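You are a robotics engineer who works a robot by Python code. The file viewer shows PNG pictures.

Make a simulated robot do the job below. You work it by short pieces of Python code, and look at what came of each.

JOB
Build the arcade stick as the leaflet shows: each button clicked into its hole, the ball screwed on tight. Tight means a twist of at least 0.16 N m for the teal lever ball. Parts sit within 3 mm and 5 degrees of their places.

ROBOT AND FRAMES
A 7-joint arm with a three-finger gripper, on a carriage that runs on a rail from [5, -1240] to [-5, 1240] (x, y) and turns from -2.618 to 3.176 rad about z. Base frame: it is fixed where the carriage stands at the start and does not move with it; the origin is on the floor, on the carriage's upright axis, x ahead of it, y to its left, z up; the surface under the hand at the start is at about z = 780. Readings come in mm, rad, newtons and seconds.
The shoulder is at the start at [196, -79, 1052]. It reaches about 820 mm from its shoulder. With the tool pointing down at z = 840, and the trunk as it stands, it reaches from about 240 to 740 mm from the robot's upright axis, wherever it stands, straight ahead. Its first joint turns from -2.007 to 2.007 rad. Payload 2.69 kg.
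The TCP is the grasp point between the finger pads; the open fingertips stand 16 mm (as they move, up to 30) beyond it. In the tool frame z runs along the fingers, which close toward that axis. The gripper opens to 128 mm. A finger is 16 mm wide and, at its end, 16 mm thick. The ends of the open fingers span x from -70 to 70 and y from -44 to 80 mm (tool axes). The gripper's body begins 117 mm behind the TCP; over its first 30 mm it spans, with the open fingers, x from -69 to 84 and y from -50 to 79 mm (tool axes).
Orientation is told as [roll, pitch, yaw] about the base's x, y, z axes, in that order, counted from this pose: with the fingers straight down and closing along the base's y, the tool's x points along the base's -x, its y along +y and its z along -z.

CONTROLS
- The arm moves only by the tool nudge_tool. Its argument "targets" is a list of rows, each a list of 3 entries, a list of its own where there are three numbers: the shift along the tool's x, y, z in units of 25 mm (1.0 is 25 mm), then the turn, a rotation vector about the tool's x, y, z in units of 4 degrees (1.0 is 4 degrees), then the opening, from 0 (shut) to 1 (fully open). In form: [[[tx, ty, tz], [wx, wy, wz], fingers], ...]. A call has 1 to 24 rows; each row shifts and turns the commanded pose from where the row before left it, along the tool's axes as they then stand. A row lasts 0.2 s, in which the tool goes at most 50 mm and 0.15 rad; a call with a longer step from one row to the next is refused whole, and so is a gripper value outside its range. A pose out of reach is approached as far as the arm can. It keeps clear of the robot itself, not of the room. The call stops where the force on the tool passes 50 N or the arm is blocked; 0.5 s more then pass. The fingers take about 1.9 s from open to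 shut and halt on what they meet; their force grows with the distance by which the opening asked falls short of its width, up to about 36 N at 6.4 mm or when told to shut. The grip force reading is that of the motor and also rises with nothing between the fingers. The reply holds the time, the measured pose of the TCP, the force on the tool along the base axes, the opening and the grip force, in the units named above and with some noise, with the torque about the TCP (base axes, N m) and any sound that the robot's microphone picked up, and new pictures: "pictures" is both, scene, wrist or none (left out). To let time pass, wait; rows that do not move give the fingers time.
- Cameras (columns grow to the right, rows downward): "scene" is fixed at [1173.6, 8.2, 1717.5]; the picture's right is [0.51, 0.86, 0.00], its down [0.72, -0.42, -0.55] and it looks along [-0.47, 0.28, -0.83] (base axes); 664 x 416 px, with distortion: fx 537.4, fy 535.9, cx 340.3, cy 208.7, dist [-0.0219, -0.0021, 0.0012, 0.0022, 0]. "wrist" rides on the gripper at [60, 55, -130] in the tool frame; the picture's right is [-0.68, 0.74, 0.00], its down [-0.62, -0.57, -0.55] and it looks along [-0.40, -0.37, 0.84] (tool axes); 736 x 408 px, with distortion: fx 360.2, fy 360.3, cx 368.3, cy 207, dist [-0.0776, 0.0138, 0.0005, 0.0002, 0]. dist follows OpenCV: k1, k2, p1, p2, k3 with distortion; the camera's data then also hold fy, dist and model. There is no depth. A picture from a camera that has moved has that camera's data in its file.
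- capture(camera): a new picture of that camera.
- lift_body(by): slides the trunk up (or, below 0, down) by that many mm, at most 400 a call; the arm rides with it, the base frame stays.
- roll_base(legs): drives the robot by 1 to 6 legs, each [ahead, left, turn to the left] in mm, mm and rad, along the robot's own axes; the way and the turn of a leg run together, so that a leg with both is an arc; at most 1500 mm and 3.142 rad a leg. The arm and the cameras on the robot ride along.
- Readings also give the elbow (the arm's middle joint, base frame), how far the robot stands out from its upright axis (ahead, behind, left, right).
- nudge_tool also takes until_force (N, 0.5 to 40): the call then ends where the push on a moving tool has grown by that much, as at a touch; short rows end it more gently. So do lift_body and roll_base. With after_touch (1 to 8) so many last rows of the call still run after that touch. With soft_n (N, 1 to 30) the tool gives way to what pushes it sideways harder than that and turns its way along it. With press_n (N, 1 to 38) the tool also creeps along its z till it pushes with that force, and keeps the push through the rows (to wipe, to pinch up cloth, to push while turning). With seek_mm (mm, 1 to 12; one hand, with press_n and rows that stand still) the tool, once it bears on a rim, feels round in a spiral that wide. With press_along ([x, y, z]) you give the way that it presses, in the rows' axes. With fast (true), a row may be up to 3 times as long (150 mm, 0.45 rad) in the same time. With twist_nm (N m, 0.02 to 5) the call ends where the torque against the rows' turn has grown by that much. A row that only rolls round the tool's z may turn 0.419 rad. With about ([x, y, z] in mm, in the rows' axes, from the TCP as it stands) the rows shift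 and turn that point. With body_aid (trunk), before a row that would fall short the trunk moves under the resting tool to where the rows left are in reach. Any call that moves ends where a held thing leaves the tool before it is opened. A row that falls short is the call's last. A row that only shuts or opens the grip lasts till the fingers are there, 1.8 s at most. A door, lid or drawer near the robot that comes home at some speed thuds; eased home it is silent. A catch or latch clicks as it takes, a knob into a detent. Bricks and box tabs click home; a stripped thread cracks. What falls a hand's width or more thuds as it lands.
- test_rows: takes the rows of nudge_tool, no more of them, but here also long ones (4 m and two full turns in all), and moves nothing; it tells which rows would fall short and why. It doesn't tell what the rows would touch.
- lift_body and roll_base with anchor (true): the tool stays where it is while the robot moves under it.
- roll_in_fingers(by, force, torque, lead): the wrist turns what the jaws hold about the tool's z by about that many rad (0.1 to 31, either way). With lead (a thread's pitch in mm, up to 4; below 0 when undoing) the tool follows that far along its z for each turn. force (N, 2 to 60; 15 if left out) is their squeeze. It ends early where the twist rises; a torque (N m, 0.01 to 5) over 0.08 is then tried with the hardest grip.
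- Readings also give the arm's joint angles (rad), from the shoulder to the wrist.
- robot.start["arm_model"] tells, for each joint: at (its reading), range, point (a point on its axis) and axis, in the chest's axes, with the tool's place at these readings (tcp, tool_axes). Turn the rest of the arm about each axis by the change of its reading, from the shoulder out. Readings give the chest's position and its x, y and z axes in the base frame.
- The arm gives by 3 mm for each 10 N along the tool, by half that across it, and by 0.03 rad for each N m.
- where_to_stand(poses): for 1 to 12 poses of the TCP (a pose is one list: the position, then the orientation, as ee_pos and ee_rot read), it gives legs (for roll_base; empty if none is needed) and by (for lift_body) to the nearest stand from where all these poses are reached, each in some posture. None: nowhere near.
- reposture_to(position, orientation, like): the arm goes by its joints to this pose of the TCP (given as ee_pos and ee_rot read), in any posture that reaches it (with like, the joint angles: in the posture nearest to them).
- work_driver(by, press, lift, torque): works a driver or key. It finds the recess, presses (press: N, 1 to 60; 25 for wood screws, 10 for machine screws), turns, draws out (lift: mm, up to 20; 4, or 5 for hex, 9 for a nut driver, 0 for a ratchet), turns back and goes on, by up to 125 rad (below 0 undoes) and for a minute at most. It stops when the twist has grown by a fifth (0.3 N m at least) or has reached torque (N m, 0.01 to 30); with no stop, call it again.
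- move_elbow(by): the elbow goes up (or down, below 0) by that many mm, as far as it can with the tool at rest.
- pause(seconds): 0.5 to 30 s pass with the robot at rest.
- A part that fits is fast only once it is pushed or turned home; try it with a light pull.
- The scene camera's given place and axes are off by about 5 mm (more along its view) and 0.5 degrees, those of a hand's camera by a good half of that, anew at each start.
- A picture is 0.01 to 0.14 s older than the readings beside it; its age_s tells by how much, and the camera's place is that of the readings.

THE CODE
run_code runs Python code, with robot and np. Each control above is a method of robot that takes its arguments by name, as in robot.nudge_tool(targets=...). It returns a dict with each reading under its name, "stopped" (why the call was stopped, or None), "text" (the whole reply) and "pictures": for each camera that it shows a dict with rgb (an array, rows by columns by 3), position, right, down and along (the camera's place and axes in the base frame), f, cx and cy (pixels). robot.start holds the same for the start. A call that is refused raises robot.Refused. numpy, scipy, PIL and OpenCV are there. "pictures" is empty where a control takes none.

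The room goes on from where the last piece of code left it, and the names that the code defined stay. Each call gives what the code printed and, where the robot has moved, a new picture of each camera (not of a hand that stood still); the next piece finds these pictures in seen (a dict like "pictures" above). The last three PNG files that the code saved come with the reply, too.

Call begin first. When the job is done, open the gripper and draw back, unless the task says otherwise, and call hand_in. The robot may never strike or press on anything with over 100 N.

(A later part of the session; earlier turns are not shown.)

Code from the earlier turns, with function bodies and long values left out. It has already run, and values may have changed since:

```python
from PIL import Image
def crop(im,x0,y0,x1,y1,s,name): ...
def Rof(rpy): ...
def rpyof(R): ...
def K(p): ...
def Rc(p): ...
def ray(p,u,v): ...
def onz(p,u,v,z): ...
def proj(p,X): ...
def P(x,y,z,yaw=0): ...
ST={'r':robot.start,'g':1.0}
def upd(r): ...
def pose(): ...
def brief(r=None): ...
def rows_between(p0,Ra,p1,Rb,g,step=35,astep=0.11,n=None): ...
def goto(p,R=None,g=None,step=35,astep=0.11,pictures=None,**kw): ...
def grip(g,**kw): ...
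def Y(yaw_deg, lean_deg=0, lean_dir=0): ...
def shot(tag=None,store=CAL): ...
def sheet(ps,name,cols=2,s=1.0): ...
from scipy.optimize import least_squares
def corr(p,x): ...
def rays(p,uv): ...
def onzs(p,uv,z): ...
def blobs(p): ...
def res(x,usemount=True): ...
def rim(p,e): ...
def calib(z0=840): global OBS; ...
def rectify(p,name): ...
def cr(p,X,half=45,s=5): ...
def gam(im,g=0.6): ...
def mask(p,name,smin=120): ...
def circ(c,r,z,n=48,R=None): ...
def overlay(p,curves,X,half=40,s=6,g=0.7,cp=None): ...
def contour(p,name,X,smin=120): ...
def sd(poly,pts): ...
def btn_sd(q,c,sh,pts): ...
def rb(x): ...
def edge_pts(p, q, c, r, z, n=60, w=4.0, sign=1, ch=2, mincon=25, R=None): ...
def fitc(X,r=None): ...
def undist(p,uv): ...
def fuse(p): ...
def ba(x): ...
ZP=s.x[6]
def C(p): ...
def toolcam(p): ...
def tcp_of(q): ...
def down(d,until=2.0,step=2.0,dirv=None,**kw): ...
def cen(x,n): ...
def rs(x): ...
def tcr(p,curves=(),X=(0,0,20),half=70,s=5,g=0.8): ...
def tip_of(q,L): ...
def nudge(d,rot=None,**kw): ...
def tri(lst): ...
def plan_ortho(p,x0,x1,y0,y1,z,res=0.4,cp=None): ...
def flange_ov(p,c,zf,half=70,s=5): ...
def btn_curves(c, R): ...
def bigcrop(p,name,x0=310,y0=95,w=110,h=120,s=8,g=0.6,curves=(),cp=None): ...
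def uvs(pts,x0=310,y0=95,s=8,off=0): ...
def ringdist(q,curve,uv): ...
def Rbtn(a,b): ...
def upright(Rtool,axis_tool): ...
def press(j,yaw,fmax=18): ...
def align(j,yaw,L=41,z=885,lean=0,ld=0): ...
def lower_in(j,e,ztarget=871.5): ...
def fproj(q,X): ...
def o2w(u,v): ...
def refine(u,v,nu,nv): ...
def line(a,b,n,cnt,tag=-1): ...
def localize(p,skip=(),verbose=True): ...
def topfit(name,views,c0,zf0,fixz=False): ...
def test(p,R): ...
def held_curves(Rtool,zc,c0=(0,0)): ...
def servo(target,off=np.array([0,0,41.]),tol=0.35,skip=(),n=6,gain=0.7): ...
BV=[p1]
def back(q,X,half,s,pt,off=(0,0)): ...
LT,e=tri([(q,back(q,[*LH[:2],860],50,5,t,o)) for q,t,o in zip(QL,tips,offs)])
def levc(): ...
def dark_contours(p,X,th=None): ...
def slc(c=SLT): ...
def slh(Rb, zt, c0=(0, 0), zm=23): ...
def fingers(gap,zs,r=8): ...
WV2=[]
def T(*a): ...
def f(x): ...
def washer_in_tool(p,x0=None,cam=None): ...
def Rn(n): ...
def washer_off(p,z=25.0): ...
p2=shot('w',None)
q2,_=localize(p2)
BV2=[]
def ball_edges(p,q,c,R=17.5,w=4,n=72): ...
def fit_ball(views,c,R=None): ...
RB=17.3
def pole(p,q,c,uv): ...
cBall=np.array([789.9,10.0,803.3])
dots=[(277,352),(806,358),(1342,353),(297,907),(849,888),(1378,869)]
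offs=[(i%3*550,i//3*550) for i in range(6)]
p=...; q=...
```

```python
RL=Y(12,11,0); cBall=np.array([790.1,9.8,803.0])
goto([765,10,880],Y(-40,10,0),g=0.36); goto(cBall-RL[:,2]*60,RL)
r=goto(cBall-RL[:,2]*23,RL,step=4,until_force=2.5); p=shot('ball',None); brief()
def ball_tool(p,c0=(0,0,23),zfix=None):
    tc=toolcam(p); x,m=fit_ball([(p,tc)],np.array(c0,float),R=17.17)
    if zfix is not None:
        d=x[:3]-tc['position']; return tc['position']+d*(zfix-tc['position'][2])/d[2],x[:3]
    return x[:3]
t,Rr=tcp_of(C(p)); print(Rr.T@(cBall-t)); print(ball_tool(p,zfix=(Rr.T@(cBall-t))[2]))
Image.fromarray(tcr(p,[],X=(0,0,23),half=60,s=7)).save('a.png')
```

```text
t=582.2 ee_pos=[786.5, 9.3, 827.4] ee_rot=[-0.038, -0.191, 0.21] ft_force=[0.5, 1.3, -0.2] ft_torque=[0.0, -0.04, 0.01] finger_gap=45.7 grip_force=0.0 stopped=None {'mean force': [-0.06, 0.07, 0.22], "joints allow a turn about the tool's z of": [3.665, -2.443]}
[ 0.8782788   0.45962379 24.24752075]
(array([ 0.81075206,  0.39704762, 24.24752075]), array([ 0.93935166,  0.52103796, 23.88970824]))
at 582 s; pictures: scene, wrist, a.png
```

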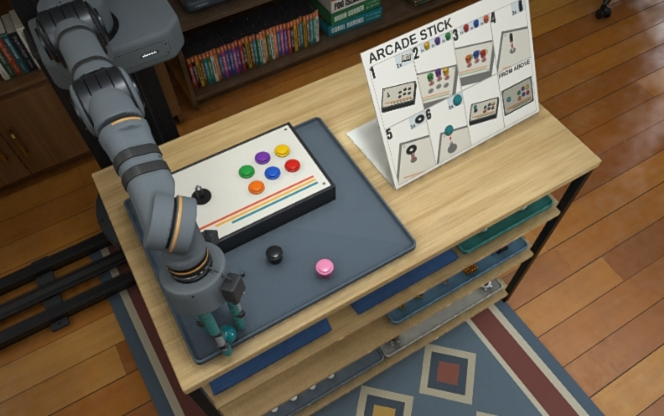

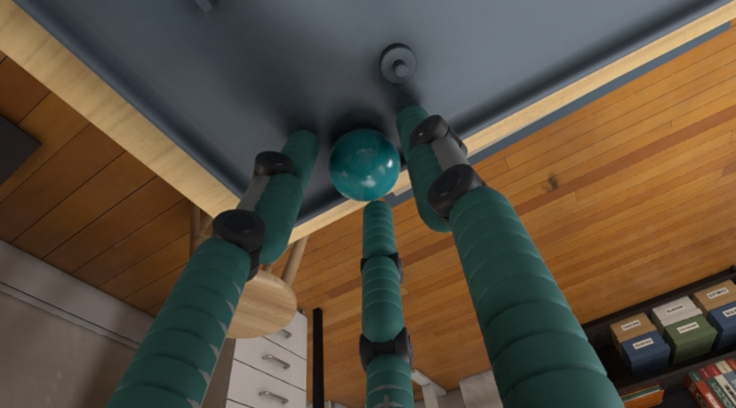

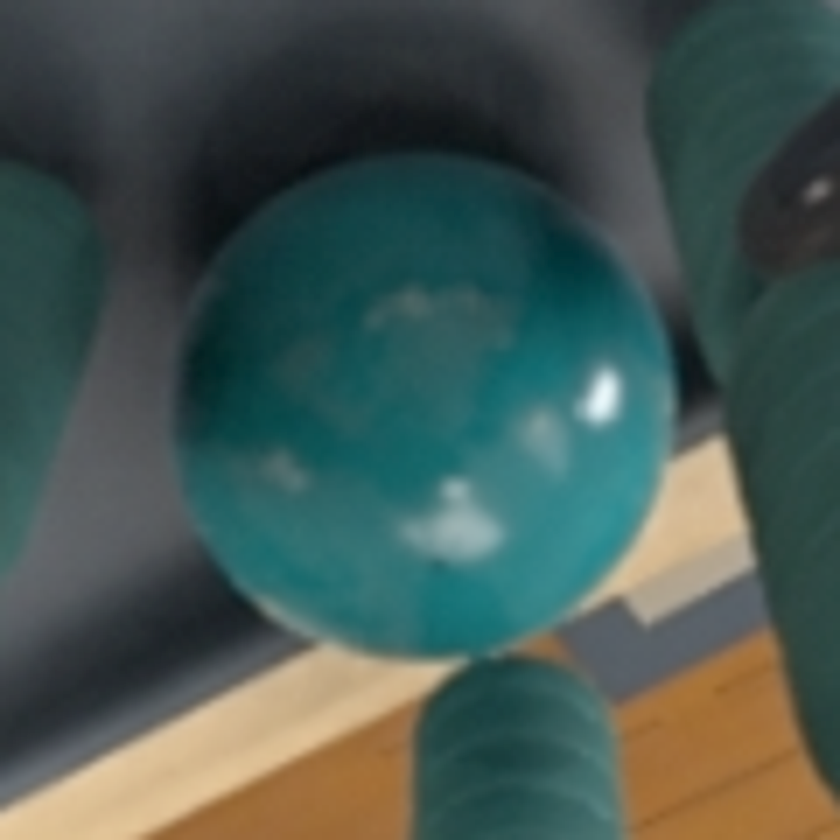

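```python
nudge(pose()[1]@np.array([0.85,0.45,1.3])); p0=shot('ball',None); print(ball_tool(p0))
grip(0.225); p1=shot('ball',None); brief(); Rg=pose()[1]; zg=pose()[0][2]
r=down(8,5,2,dirv=[-0.8,0,0.5]); brief(); r=down(16,5,2,dirv=[-0.2,0,1]); p2=shot('ball',None); brief()
sheet([tcr(p,[],X=(0,0,23),half=45,s=6) for p in (p0,p1,p2)],'a.png',cols=3)
```

```text
[-0.2171373  -0.03616856 21.94511534]
t=584.6 ee_pos=[784.7, 10.7, 824.9] ee_rot=[-0.038, -0.189, 0.217] ft_force=[0.7, -0.4, -1.1] ft_torque=[0.03, -0.02, -0.01] finger_gap=33.7 grip_force=19.9 stopped=None {'mean force': [0.37, -0.03, 0.79], "joints allow a turn about the tool's z of": [3.665, -2.443]}
t=585.8 ee_pos=[778.1, 9.5, 829.3] ee_rot=[-0.038, -0.189, 0.215] ft_force=[-0.4, -0.7, -0.1] ft_torque=[0.02, 0.02, -0.01] finger_gap=33.7 grip_force=19.9 stopped=None {"joints allow a turn about the tool's z of": [3.665, -2.443]}
t=588.0 ee_pos=[775.8, 9.6, 844.4] ee_rot=[-0.038, -0.189, 0.215] ft_force=[-0.3, 0.7, -0.2] ft_torque=[0.02, 0.01, 0.03] finger_gap=33.7 grip_force=19.9 stopped=None {'mean force': [-0.48, 0.08, -0.57], "joints allow a turn about the tool's z of": [3.665, -2.443]}
at 588 s; pictures: scene, wrist, a.png
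```

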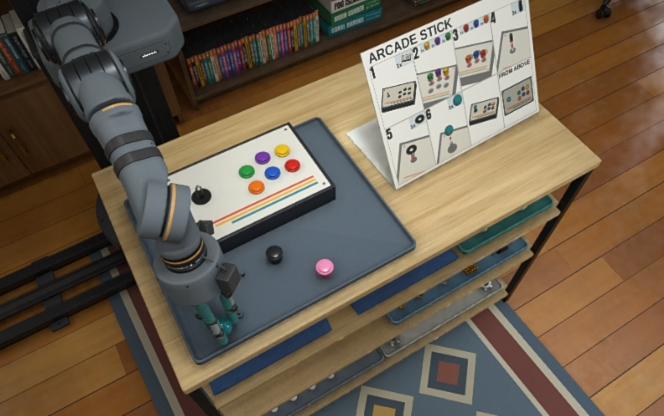

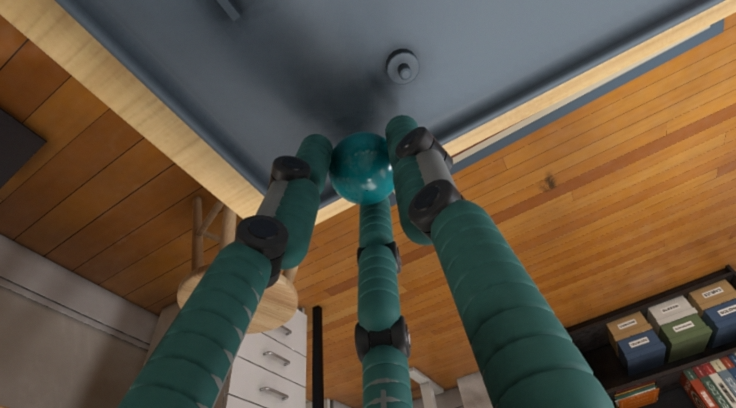

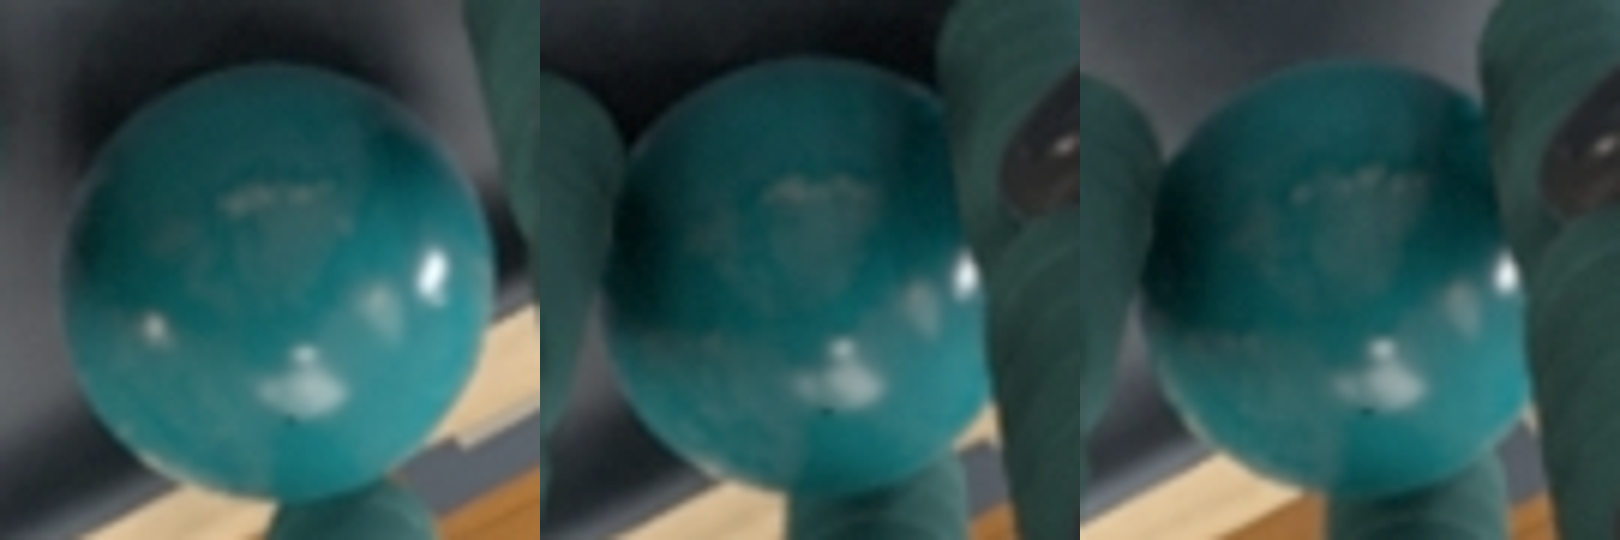

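```python
def pole_tool(p,uv,c):
    tc=toolcam(p); o,d=ray(tc,*uv); w=np.array(c)-o; tt=w@d-np.sqrt(max(17.3**2-np.linalg.norm(np.cross(d,w))**2,0)); return (o+d*tt-c)/17.3
tc=toolcam(p2); cb=np.array([0,0,22.4])
nb=pole_tool(p2,back(tc,(0,0,23),45,6,(1367,410),(1080,0)),cb); print(nb,np.degrees((Rg@nb)[:2]))
Rt=upright(Rg,nb); print(Rt[:,2])
goto([730,30,885],Rt,step=20)
r=upd(robot.roll_base(legs=[[0,130,0]]))
goto(np.array([700,250,860])-Rt@cb,Rt); goto(np.array([700,250,809])-Rt@cb,Rt,step=6,until_force=3)
r=down(10,2.0,0.5); brief(); p1=shot('ball',None); t,Rr=tcp_of(C(p1)); print(t+Rr@cb)
Image.fromarray(tcr(p1,[],X=(0,0,23),half=45,s=6)).save('a.png')
```

```text
[-0.1261149  -0.02656763 -0.99165982] [-3.63401629 -0.14844107]
[ 0.12888067  0.00076239 -0.99165982]
t=598.3 ee_pos=[698.0, 250.8, 824.5] ee_rot=[-0.027, -0.123, 0.21] ft_force=[0.3, -0.9, 1.0] ft_torque=[0.0, 0.02, -0.05] finger_gap=33.7 grip_force=20.2 stopped=stopped in row 17: the force on the tool changed by as much as was asked; the commanded pose now lies on the row's line, as far along as the tool got {"joints allow a turn about the tool's z of": [3.316, -2.793], 'stopped in row 17': "the force on the tool changed by as much as was asked; the commanded pose now lies on the row's line, as far along as the tool got"}
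[700.69490036 251.05290241 801.95787149]
at 599 s; pictures: scene, wrist, a.png
```

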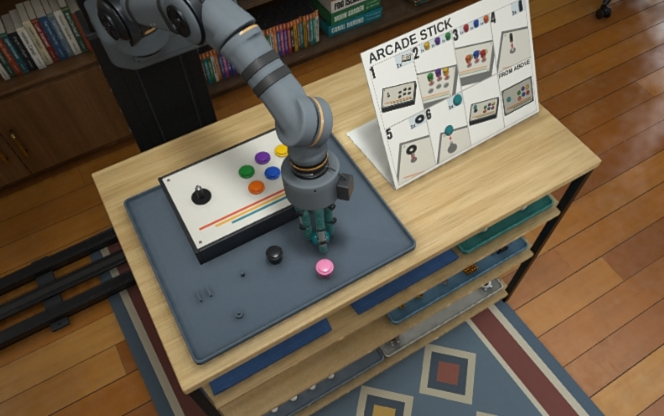

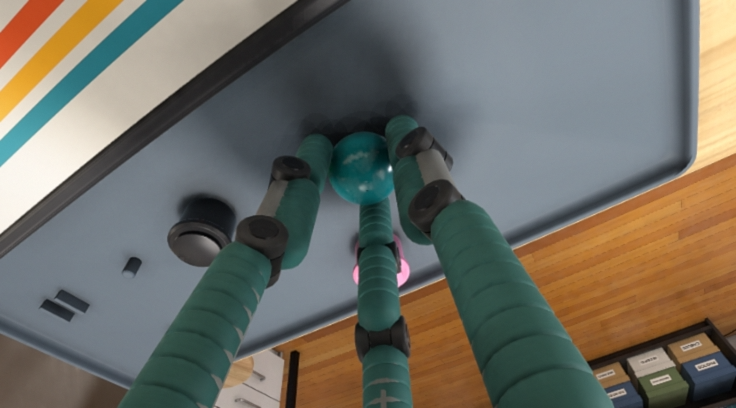

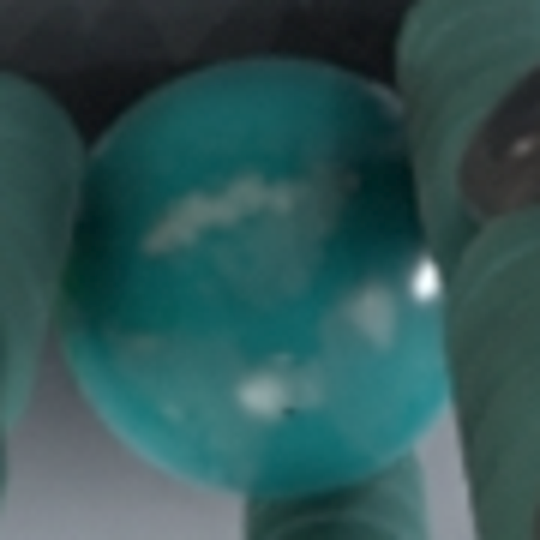

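```python
grip(0.33); p0=shot('ball',None); print(ball_tool(p0))
cw_=pose()[0]+pose()[1]@cb
goto(cw_+[0,0,20.5],Y(42),step=3,astep=0.08,until_force=3); p1=shot('ball',None); c1=ball_tool(p1); print(c1); brief()
sheet([tcr(p,[],X=(0,0,22),half=45,s=8) for p in (p0,p1)],'a.png')
```

```text
[ 0.750713    0.28718868 21.14850664]
[ 1.86165818  1.09371432 19.14266263]
t=601.6 ee_pos=[702.5, 252.3, 823.9] ee_rot=[0.0, -0.001, 0.737] ft_force=[0.3, 0.3, 0.2] ft_torque=[0.0, -0.01, -0.05] finger_gap=42.5 grip_force=0.1 stopped=None {'mean force': [0.09, -0.04, -0.21], "joints allow a turn about the tool's z of": [4.014, -2.094]}
at 602 s; pictures: scene, wrist, a.png
```

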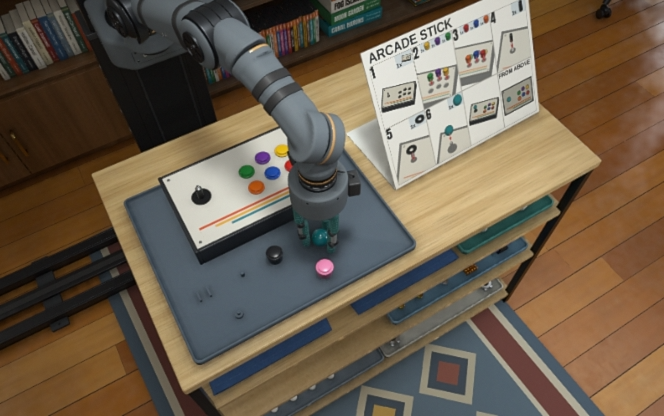

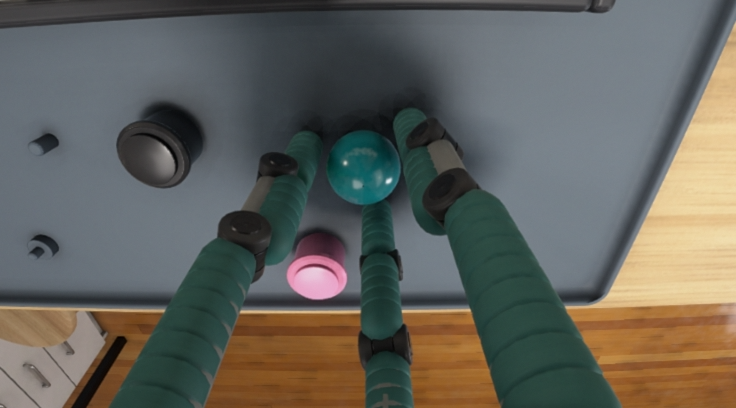

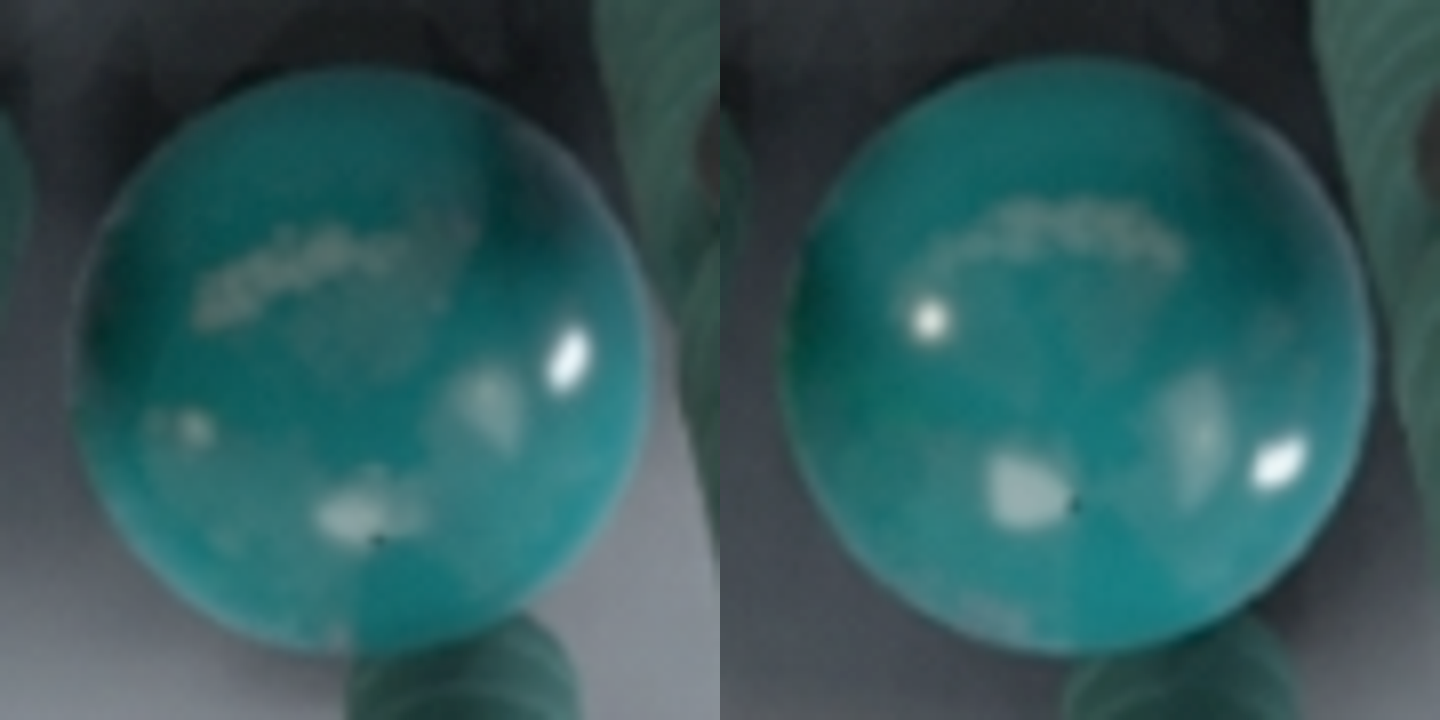

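```python
tc=toolcam(p1); c1,_=ball_tool(p1,zfix=21.0); print(c1,np.degrees(pole_tool(p1,back(tc,(0,0,22),45,8,(1075,505),(720,0)),c1)[:2]))
for i in range(4):
    if np.linalg.norm(c1[:2])<0.4: break
    nudge(pose()[1]@np.r_[c1[:2]*0.8,0]); p1=shot('ball',None); c1,_=ball_tool(p1,zfix=21.0); print(c1)
grip(0.215); p2=shot('ball',None); brief()
r=down(12,5,2,dirv=[0,0,1]); goto([690,240,930],Y(42),step=20); p3=shot('ball',None); brief()
sheet([tcr(p,[np.array([[0,0,21-17.3]])],X=(0,0,22),half=45,s=6) for p in (p1,p2,p3)],'a.png',cols=3)
```

```text
[ 1.18450936  0.43695341 21.        ] [-0.37179092  0.18101491]
[-0.51954387  0.02105316 21.        ]
[ 0.54633821 -0.22833584 21.        ]
[-0.46619796 -0.03170409 21.        ]
[-0.35822007 -0.04589698 21.        ]
t=606.3 ee_pos=[700.7, 250.4, 823.0] ee_rot=[0.0, 0.0, 0.738] ft_force=[-0.8, -0.3, 0.3] ft_torque=[0.0, 0.01, 0.03] finger_gap=33.1 grip_force=20.4 stopped=None {'mean force': [-0.2, 0.33, -0.28], "joints allow a turn about the tool's z of": [4.014, -2.094]}
t=609.8 ee_pos=[689.7, 240.7, 930.4] ee_rot=[-0.001, -0.001, 0.728] ft_force=[-0.7, 0.5, 0.2] ft_torque=[0.03, 0.02, -0.01] finger_gap=33.1 grip_force=20.9 stopped=None {'mean force': [0.53, 0.46, 0.19], "joints allow a turn about the tool's z of": [4.538, -1.92]}
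at 610 s; pictures: scene, wrist, a.png
```

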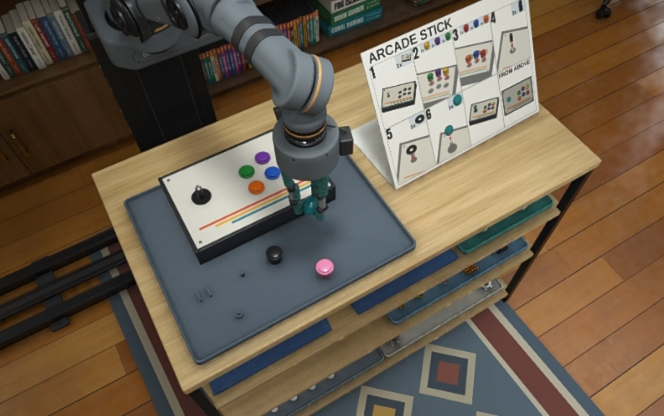

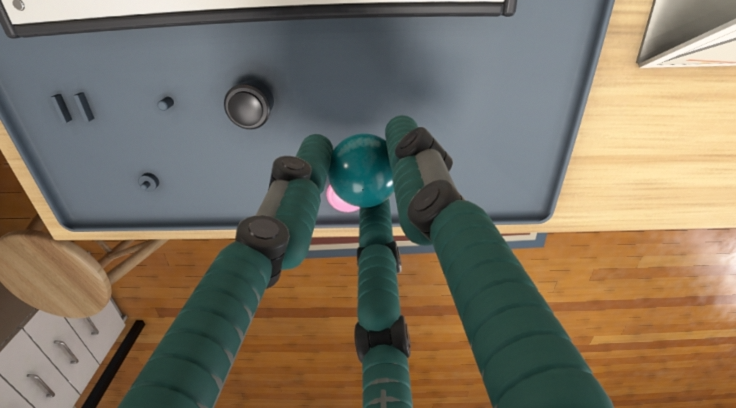

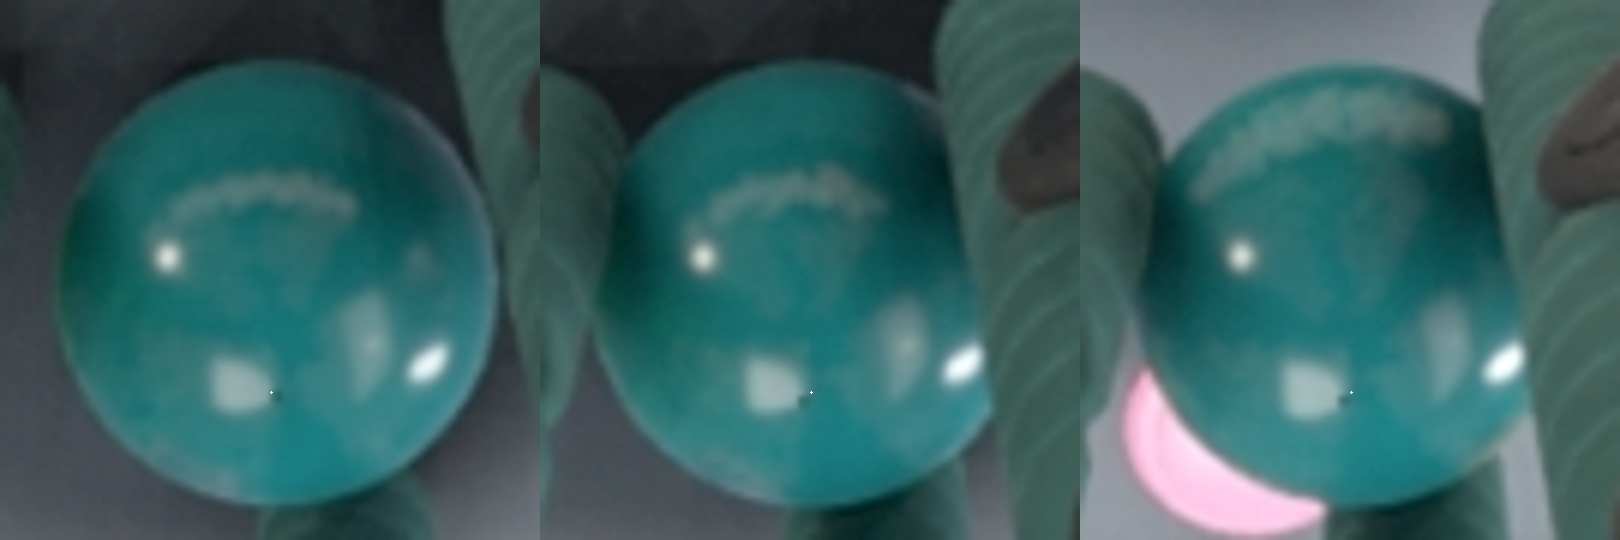

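```python
tc=toolcam(p3); cb,_=ball_tool(p3,zfix=20.7); nb=pole_tool(p3,back(tc,(0,0,22),45,6,(1345,400),(1080,0)),cb); print(cb,np.degrees(nb[:2]))
offB=cb-15.5*nb; print(offB)
def ring(x,y): pass
r=upd(robot.roll_base(legs=[[0,-40,0]]))
Rs=Y(100)
goto([*LT[:2],935],Rs); r=goto(np.array([*LT[:2],879])-Rs@offB,Rs,step=4,until_force=2.5); brief()
p,q,b=servo(LT,offB,tol=0.4,n=6)
bigcrop(p,'a.png',x0=305,y0=95,w=115,h=125,curves=[circ(LT[:2],2.2,LT[2],16),circ(LT[:2],20,ZP+1,60)],cp=q)
```

```text
[ 0.19036243 -0.19538239 20.7       ] [-0.82834865 -1.57907056]
[ 0.4144523   0.23179731 36.19249177]
t=615.2 ee_pos=[517.8, 84.1, 913.8] ee_rot=[0.002, -0.002, 1.741] ft_force=[0.4, -1.0, -0.2] ft_torque=[0.07, 0.04, -0.01] finger_gap=33.1 grip_force=20.8 stopped=None {"joints allow a turn about the tool's z of": [5.236, -1.222]}
  at [517.11  83.66 878.32] err [-0.72  0.55] [-0.0042  0.0006 -1.    ]
  at [518.02  83.12 878.22] err [0.19 0.  ] [-0.0037  0.0003 -1.    ]
at 616 s; pictures: scene, wrist, a.png
```

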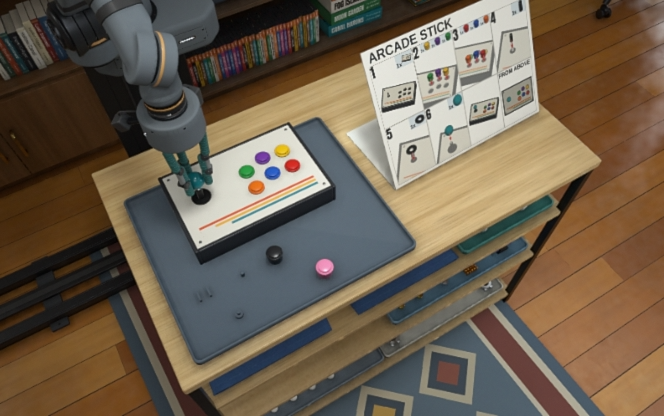

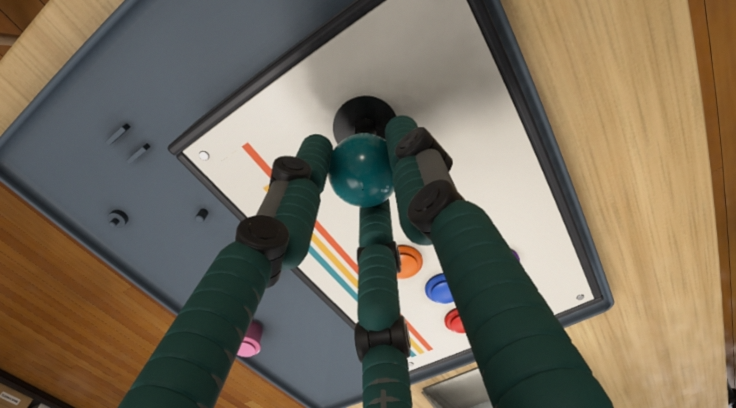

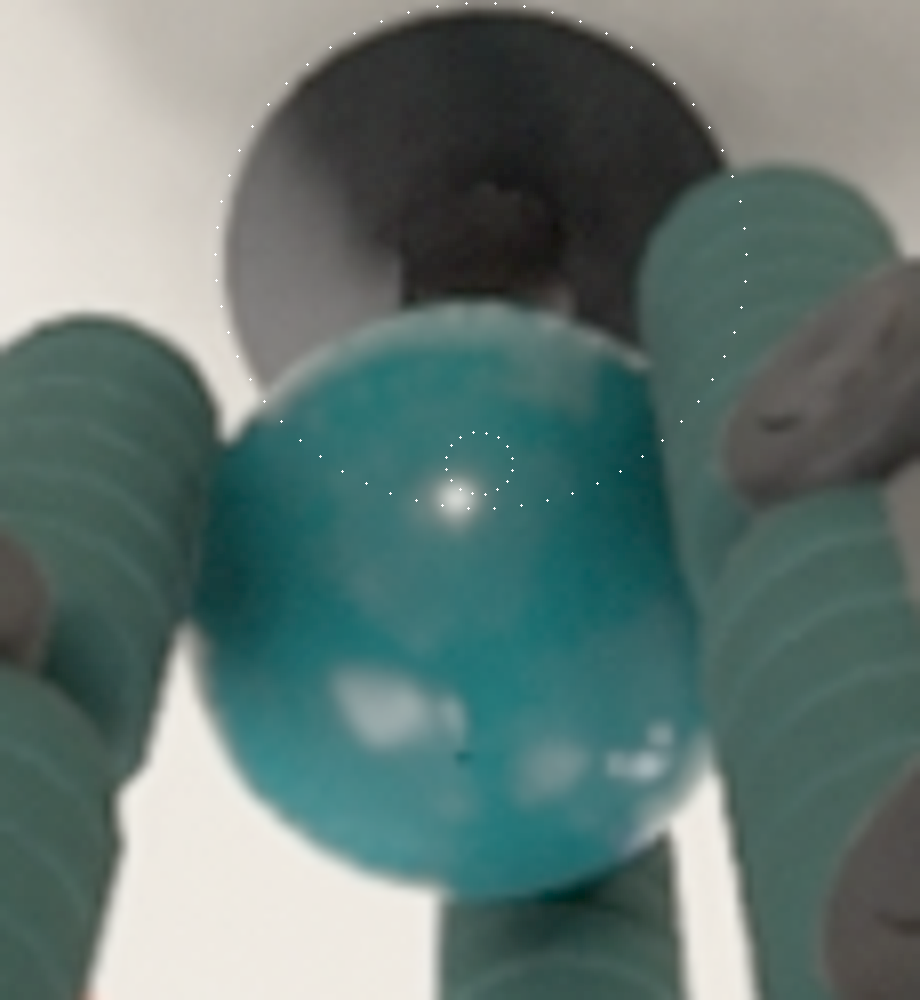

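```python
r=down(11,3.0,0.5); print(r['text'])
p=shot('s',None); q,_=localize(p); t,Rr=tcp_of(q); print(t+Rr@offB-LT); brief()
```

```text
t: 618.6
ee_pos: [517.5, 83.8, 911.5]
ee_rot: [0.004, -0.001, 1.74]
ft_force: [-1.2, -2.2, 0.1]
ft_torque: [-0.09, 0.03, -0.03]
finger_gap: 32.7
grip_force: 21.1
joint angles: [0.55, -0.731, 0.365, 1.944, -0.26, 0.977, -1.822]
elbow: [326.7, 45.7, 1319.2]
joints allow a turn about the tool's z of: [5.236, -1.222]
trunk travel left (down, up): [-683.0, 307.0]
robot x, y, heading: [-3.0, 110.7, -0.001]
stands out: [577.0, 219.0, 1343.0, 1559.0]
chest position: [-0.7, 107.2, 1065.0]
chest axes: [[1.0, -0.0034, 0.0002], [0.0034, 1.0, 0.0003], [-0.0002, -0.0003, 1.0]]
stopped in row 10: the force on the tool changed by as much as was asked; the commanded pose now lies on the row's line, as far along as the tool got
edges 250 mad px 0.09 corr [-0.0421  0.1892 -0.1617 -0.0018  0.0006 -0.0002]
[-0.54641125 -0.01358736 -0.65850366]
t=618.9 ee_pos=[517.5, 83.8, 911.5] ee_rot=[0.004, -0.001, 1.74] ft_force=[-1.5, -2.9, 0.0] ft_torque=[-0.06, 0.0, -0.01] finger_gap=32.7 grip_force=20.5 stopped=None {'mean force': [-1.51, -2.65, 0.45], "joints allow a turn about the tool's z of": [5.236, -1.222]}
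at 619 s; pictures: scene, wrist
```

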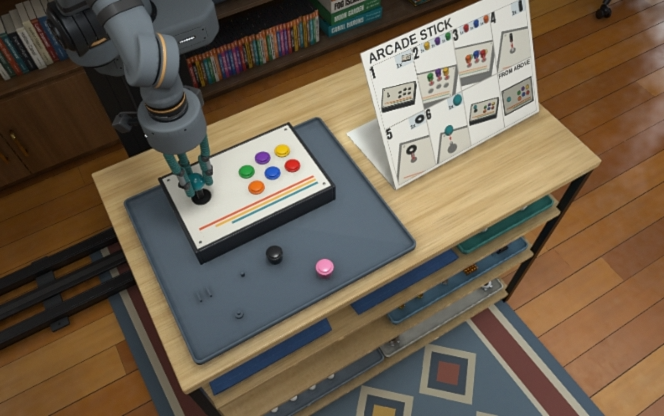

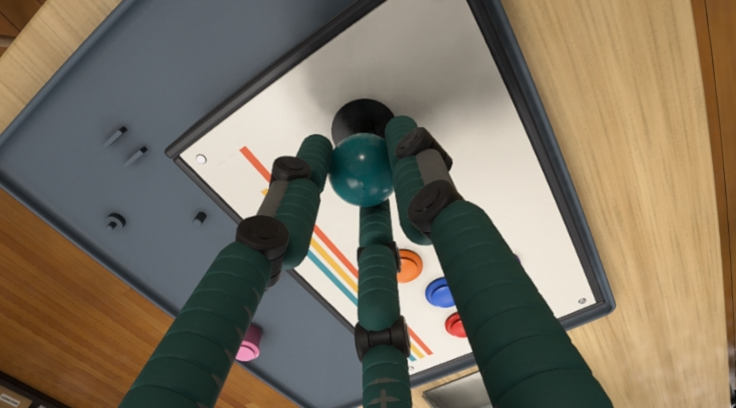

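```python
nudge([-0.2,-0.35,0]); brief()
rows=[[[0,0,0],[0,0,0],ST['g']]]*3+[[[0,0,0],[0,0,np.degrees(0.24)/4],ST['g']]]*19
r=upd(robot.nudge_tool(targets=rows,press_n=4,twist_nm=0.12)); print(r['text'])
p=shot('s',None); q,_=localize(p); t,Rr=tcp_of(q); print(t+Rr@np.array([0,0,36.2])-LT,Rr[:,2]); brief()
Image.fromarray(tcr(p,[np.array([[0,0,21-17.3]])],X=(0,0,22),half=60,s=6)).save('a.png')
```

```text
t=619.4 ee_pos=[517.5, 83.8, 911.5] ee_rot=[0.002, -0.001, 1.74] ft_force=[0.4, -3.6, 0.5] ft_torque=[-0.13, 0.01, -0.02] finger_gap=32.7 grip_force=21.0 stopped=None {"joints allow a turn about the tool's z of": [5.236, -1.222]}
t: 624.3
ee_pos: [517.1, 82.5, 910.3]
ee_rot: [0.004, 0.001, -2.814]
ft_force: [-0.2, -3.8, 3.1]
ft_torque: [-0.07, 0.06, 0.02]
finger_gap: 32.7
grip_force: 21.0
joint angles: [-0.047, 0.143, 0.283, 2.084, -0.241, 0.901, 2.478]
elbow: [328.1, 101.2, 1331.9]
joints allow a turn about the tool's z of: [0.698, -5.76]
trunk travel left (down, up): [-683.0, 307.0]
robot x, y, heading: [-3.0, 110.7, -0.001]
stands out: [617.0, 218.0, 1343.0, 1559.0]
chest position: [-0.8, 107.0, 1065.0]
chest axes: [[1.0, -0.0035, 0.0003], [0.0035, 1.0, 0.0005], [-0.0003, -0.0005, 1.0]]
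edges 345 mad px 0.11 corr [ 0.6615  0.6557 -0.1501  0.0003  0.0004 -0.0007]
[ 0.15337835  0.06093827 -1.28810871] [ 0.00158695 -0.00294841 -0.99999439]
t=624.5 ee_pos=[517.1, 82.5, 910.3] ee_rot=[0.004, 0.001, -2.816] ft_force=[0.2, -3.2, 2.6] ft_torque=[-0.03, 0.05, 0.01] finger_gap=32.7 grip_force=20.5 stopped=None {'mean force': [-0.63, -3.77, 2.87], "joints allow a turn about the tool's z of": [0.698, -5.76]}
at 625 s; pictures: scene, wrist, a.png
```

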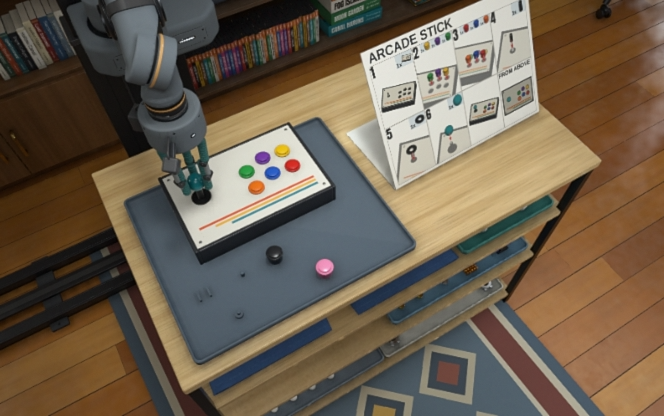

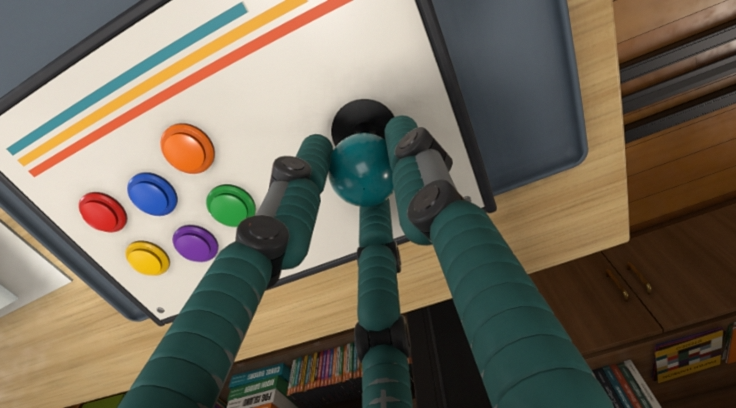

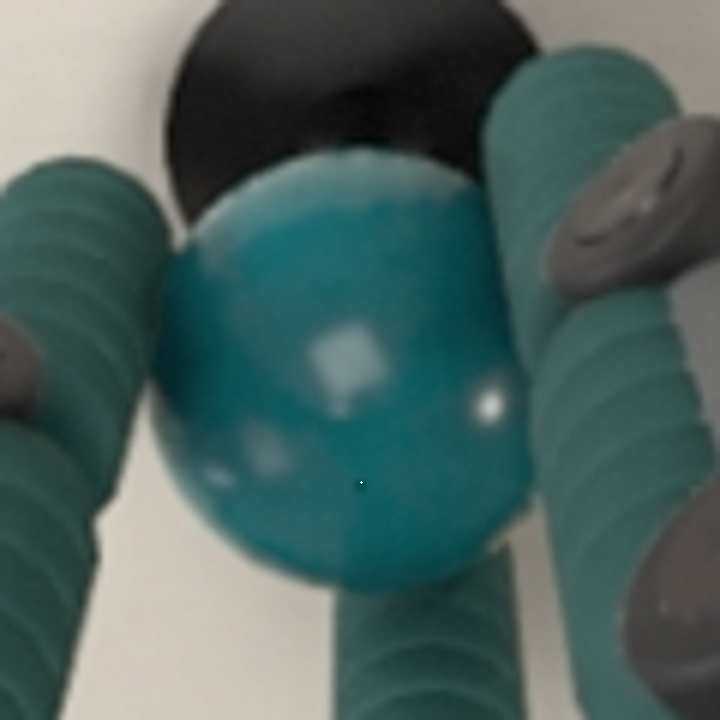

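```python
nudge([0,-0.6,0.9]); shot(None,None); brief()
for i in range(3):
    nudge([0,0,0.6]); p=shot(None,None); brief()
    if ST['r']['mean force'][2]<-2.5: break
q,_=localize(p); t,Rr=tcp_of(q); print(t+Rr@np.array([0,0,36.2])-LT)
```

```text
t=625.1 ee_pos=[517.2, 82.5, 910.3] ee_rot=[0.002, 0.001, -2.816] ft_force=[0.4, -0.9, -0.1] ft_torque=[-0.06, -0.01, -0.01] finger_gap=32.7 grip_force=20.7 stopped=None {'mean force': [-0.29, -0.93, 0.32], "joints allow a turn about the tool's z of": [0.698, -5.76]}
t=625.7 ee_pos=[517.2, 82.5, 910.3] ee_rot=[0.004, 0.0, -2.816] ft_force=[-2.7, -1.9, -0.2] ft_torque=[-0.05, 0.02, 0.03] finger_gap=32.7 grip_force=20.7 stopped=None {'mean force': [-1.75, -2.24, -0.01], "joints allow a turn about the tool's z of": [0.698, -5.76]}
t=626.4 ee_pos=[517.2, 82.5, 910.3] ee_rot=[0.004, 0.0, -2.816] ft_force=[-1.2, -2.8, -2.1] ft_torque=[-0.1, -0.01, 0.0] finger_gap=32.7 grip_force=20.4 stopped=None {'mean force': [-1.55, -2.6, -2.75], "joints allow a turn about the tool's z of": [0.698, -5.76]}
edges 345 mad px 0.11 corr [ 0.7171  0.5983 -0.2263  0.0003  0.0008 -0.0011]
[ 0.15747731  0.0276771  -1.33764632]
at 626 s; pictures: scene, wrist
```

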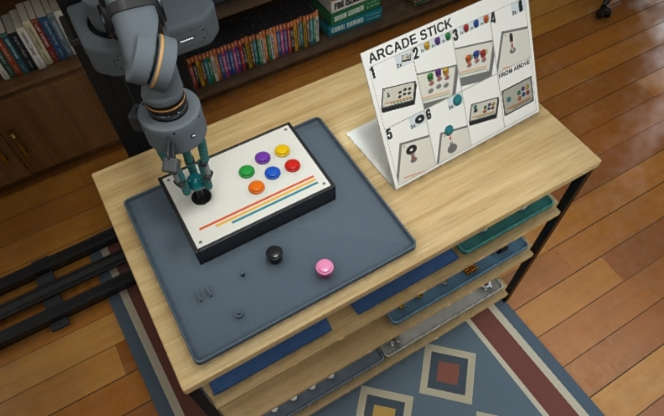

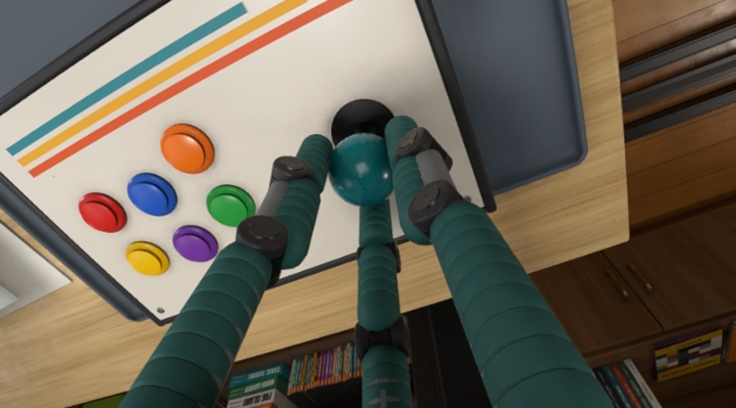

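```python
nudge([0,-0.3,-0.9]); grip(0.35); 
def spin(ang,g=None,step=0.3,**kw):
    n=int(np.ceil(abs(ang)/step)); g=ST['g'] if g is None else g
    return upd(robot.nudge_tool(targets=[[[0,0,0],[0,0,np.degrees(ang/n)/4],g]]*n,**kw))
spin(-3.3); 
def ballpos(p=None):
    p=p or shot(None,None); q,_=localize(p,verbose=False); t,Rr=tcp_of(q)
    x,m=fit_ball([(p,q)],np.r_[LT[:2],t[2]-21],R=17.17)
    d=x[:3]-q['position']; k=((LT[:2]-q['position'][:2])@d[:2])/(d[:2]@d[:2]); return (q['position']+k*d).round(2),t.round(2),Rr[:,2].round(4)
print(ballpos()); p,q,b=servo(LT,np.array([0,0,21.]),tol=0.45,n=4); brief()
r=upd(robot.roll_in_fingers(by=12.6,force=15,torque=0.22,lead=1.0)); print(r['text'])
ST['g']=r['finger_gap']/128; print(ballpos())
```

```text
(array([517.84,  83.16, 889.08]), array([517.69,  83.83, 908.57]), array([-0.0031,  0.0034, -1.    ]))
  at [517.63  83.84 887.51] err [-0.2   0.72] [-0.003   0.0034 -1.    ]
  at [517.62  83.82 887.54] err [-0.21  0.7 ] [-0.0031  0.0034 -1.    ]
  at [518.13  82.38 888.58] err [ 0.3  -0.74] [-0.0027  0.0033 -1.    ]
  at [517.54  83.84 888.61] err [-0.29  0.72] [-0.0028  0.0029 -1.    ]
t=632.9 ee_pos=[516.7, 84.1, 909.3] ee_rot=[0.004, 0.002, 0.484] ft_force=[0.1, -0.2, 0.2] ft_torque=[0.0, 0.02, 0.0] finger_gap=44.9 grip_force=0.0 stopped=None {'mean force': [-0.36, 0.17, 0.05], "joints allow a turn about the tool's z of": [3.84, -2.443]}
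t: 671.9
ee_pos: [517.5, 83.0, 909.1]
ee_rot: [0.007, 0.011, -2.685]
ft_force: [0.3, 0.7, -0.3]
mean force: [0.16, -0.08, -0.21]
ft_torque: [0.01, 0.0, 0.0]
finger_gap: 48.9
grip_force: 0.1
joint angles: [-0.232, 0.424, 0.3, 2.063, -0.234, 0.892, 2.253]
elbow: [328.2, 119.0, 1327.5]
trunk travel left (down, up): [-683.0, 307.0]
robot x, y, heading: [-3.0, 110.7, -0.001]
stands out: [619.0, 218.0, 1343.0, 1559.0]
chest position: [-0.6, 107.5, 1065.0]
chest axes: [[1.0, -0.0034, 0.0], [0.0034, 1.0, 0.0], [0.0, 0.0, 1.0]]
fingers rolled: 12.601
strokes: 5
(array([518.  ,  83.64, 887.09]), array([517.7 ,  83.51, 908.45]), array([ 0.0116, -0.0029, -0.9999]))
at 672 s; pictures: scene, wrist
```

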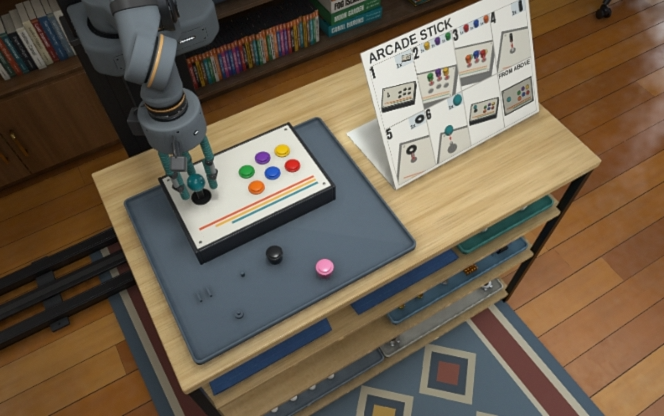

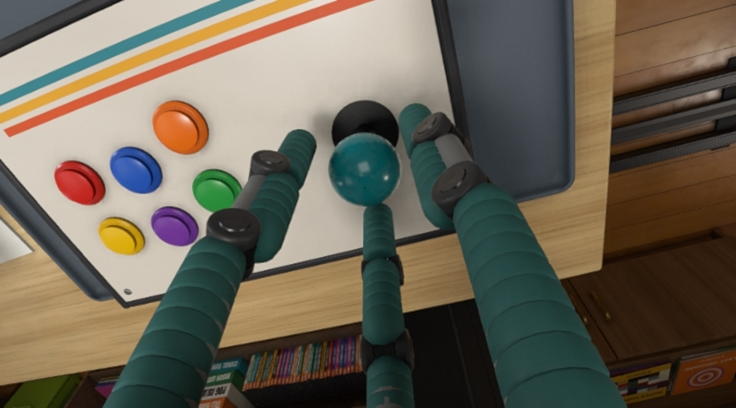

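```python
spin(-3.2); goto([*LT[:2],903],Y(28),step=3,until_force=3); p,q,b=servo(LT,np.array([0,0,18.]),tol=0.55,n=4); brief()
r=upd(robot.roll_in_fingers(by=25,force=15,torque=0.22,lead=1.0)); print(r['text'])
ST['g']=r['finger_gap']/128; print(ballpos())
```

```text
at [517.36  83.37 885.7 ] err [-0.46  0.25] [-0.0017  0.0024 -1.    ]
t=675.9 ee_pos=[517.1, 82.6, 903.0] ee_rot=[0.004, 0.002, 0.482] ft_force=[1.1, -0.4, 1.0] ft_torque=[0.0, 0.02, 0.02] finger_gap=48.9 grip_force=0.1 stopped=None {'mean force': [-0.34, 0.22, -0.33], "joints allow a turn about the tool's z of": [4.014, -2.443]}
t: 731.4
ee_pos: [519.4, 82.8, 902.3]
ee_rot: [-0.007, 0.016, -0.205]
ft_force: [1.1, -1.3, 0.1]
mean force: [-0.06, 0.05, 0.14]
ft_torque: [0.01, -0.03, -0.02]
finger_gap: 48.0
grip_force: 0.1
joint angles: [0.017, 0.045, 0.312, 2.079, -0.241, 0.894, -0.094]
elbow: [339.9, 98.6, 1328.7]
trunk travel left (down, up): [-683.0, 307.0]
robot x, y, heading: [-3.0, 110.7, -0.001]
stands out: [593.0, 219.0, 1343.0, 1559.0]
chest position: [-0.6, 107.5, 1065.0]
chest axes: [[1.0, -0.0034, 0.0], [0.0034, 1.0, 0.0], [0.0, 0.0, 1.0]]
fingers rolled: 14.032
strokes: 7
stopped: the twist at the wrist rose to the torque asked for
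(array([517.79,  83.09, 884.7 ]), array([518.09,  83.33, 901.6 ]), array([-0.0172, -0.003 , -0.9998]))
at 732 s; pictures: scene, wrist
```

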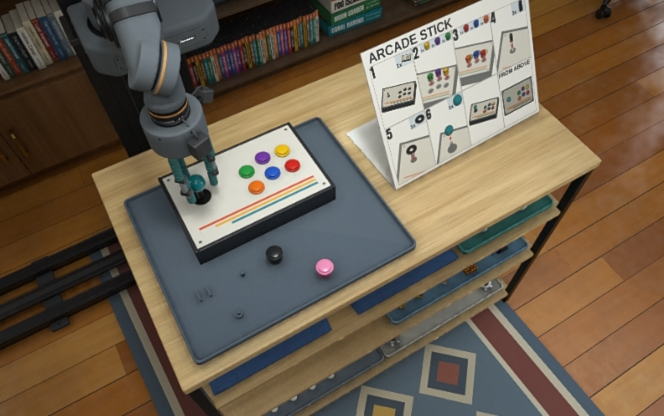

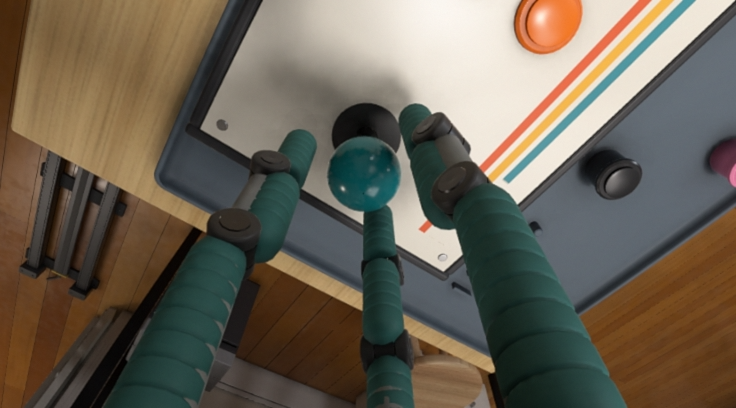

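```python
goto([*LT[:2],902],Y(0),step=3,until_force=3); p,q,b=servo(LT,np.array([0,0,17.]),tol=0.5,n=5)
def tz(n=6):
    v=[]
    for i in range(n):
        r=upd(robot.nudge_tool(targets=[[[0,0,0],[0,0,0],ST['g']]])); v.append(r['ft_torque'][2])
        if r.get('heard'): print('HEARD',r['heard'])
    return np.mean(v).round(3),r['ee_rot'][2],r['ft_force']
print('free',tz(8))
grip(0.2); brief(); print('gripped',tz())
tot=0
for i in range(25):
    r=spin(0.002); tot+=0.002; m=tz(4); print(round(tot,3),m,r.get('heard'))
    if abs(m[0])>0.19: break
print('hold',tz(10))
```

```text
at [516.67  83.66 884.04] err [-1.16  0.55] [ 0.0015  0.0055 -1.    ]
  at [517.59  83.   885.01] err [-0.23 -0.12] [ 0.0011  0.0057 -1.    ]
free (np.float64(0.0), 0.003, [0.9, -0.7, 0.7])
t=737.4 ee_pos=[518.4, 82.1, 901.7] ee_rot=[0.006, -0.001, 0.005] ft_force=[0.4, 0.0, -0.3] ft_torque=[0.04, -0.02, 0.01] finger_gap=33.1 grip_force=34.6 stopped=None {'mean force': [-0.11, 0.32, -0.35], "joints allow a turn about the tool's z of": [3.491, -2.967]}
gripped (np.float64(0.032), 0.008, [0.2, 0.7, -0.4])
0.002 (np.float64(0.053), 0.008, [0.3, 0.3, 1.1]) None
0.004 (np.float64(0.08), 0.006, [0.4, 0.7, 0.4]) None
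0.006 (np.float64(0.143), 0.001, [2.3, -1.4, 0.0]) None
0.008 (np.float64(0.108), 0.001, [3.2, 0.3, 2.6]) None
0.01 (np.float64(0.092), 0.0, [2.8, 0.0, 2.6]) None
0.012 (np.float64(0.185), -0.002, [3.1, -1.0, 2.4]) None
0.014 (np.float64(0.19), -0.002, [2.6, -1.9, 3.4]) None
0.016 (np.float64(0.155), -0.004, [2.0, -1.8, 3.7]) None
0.018 (np.float64(0.125), -0.005, [2.7, -1.1, 2.8]) None
0.02 (np.float64(0.23), -0.005, [2.4, -1.7, 2.9]) None
hold (np.float64(0.193), -0.009, [2.6, -1.3, 3.2])
at 757 s; pictures: scene, wrist
```

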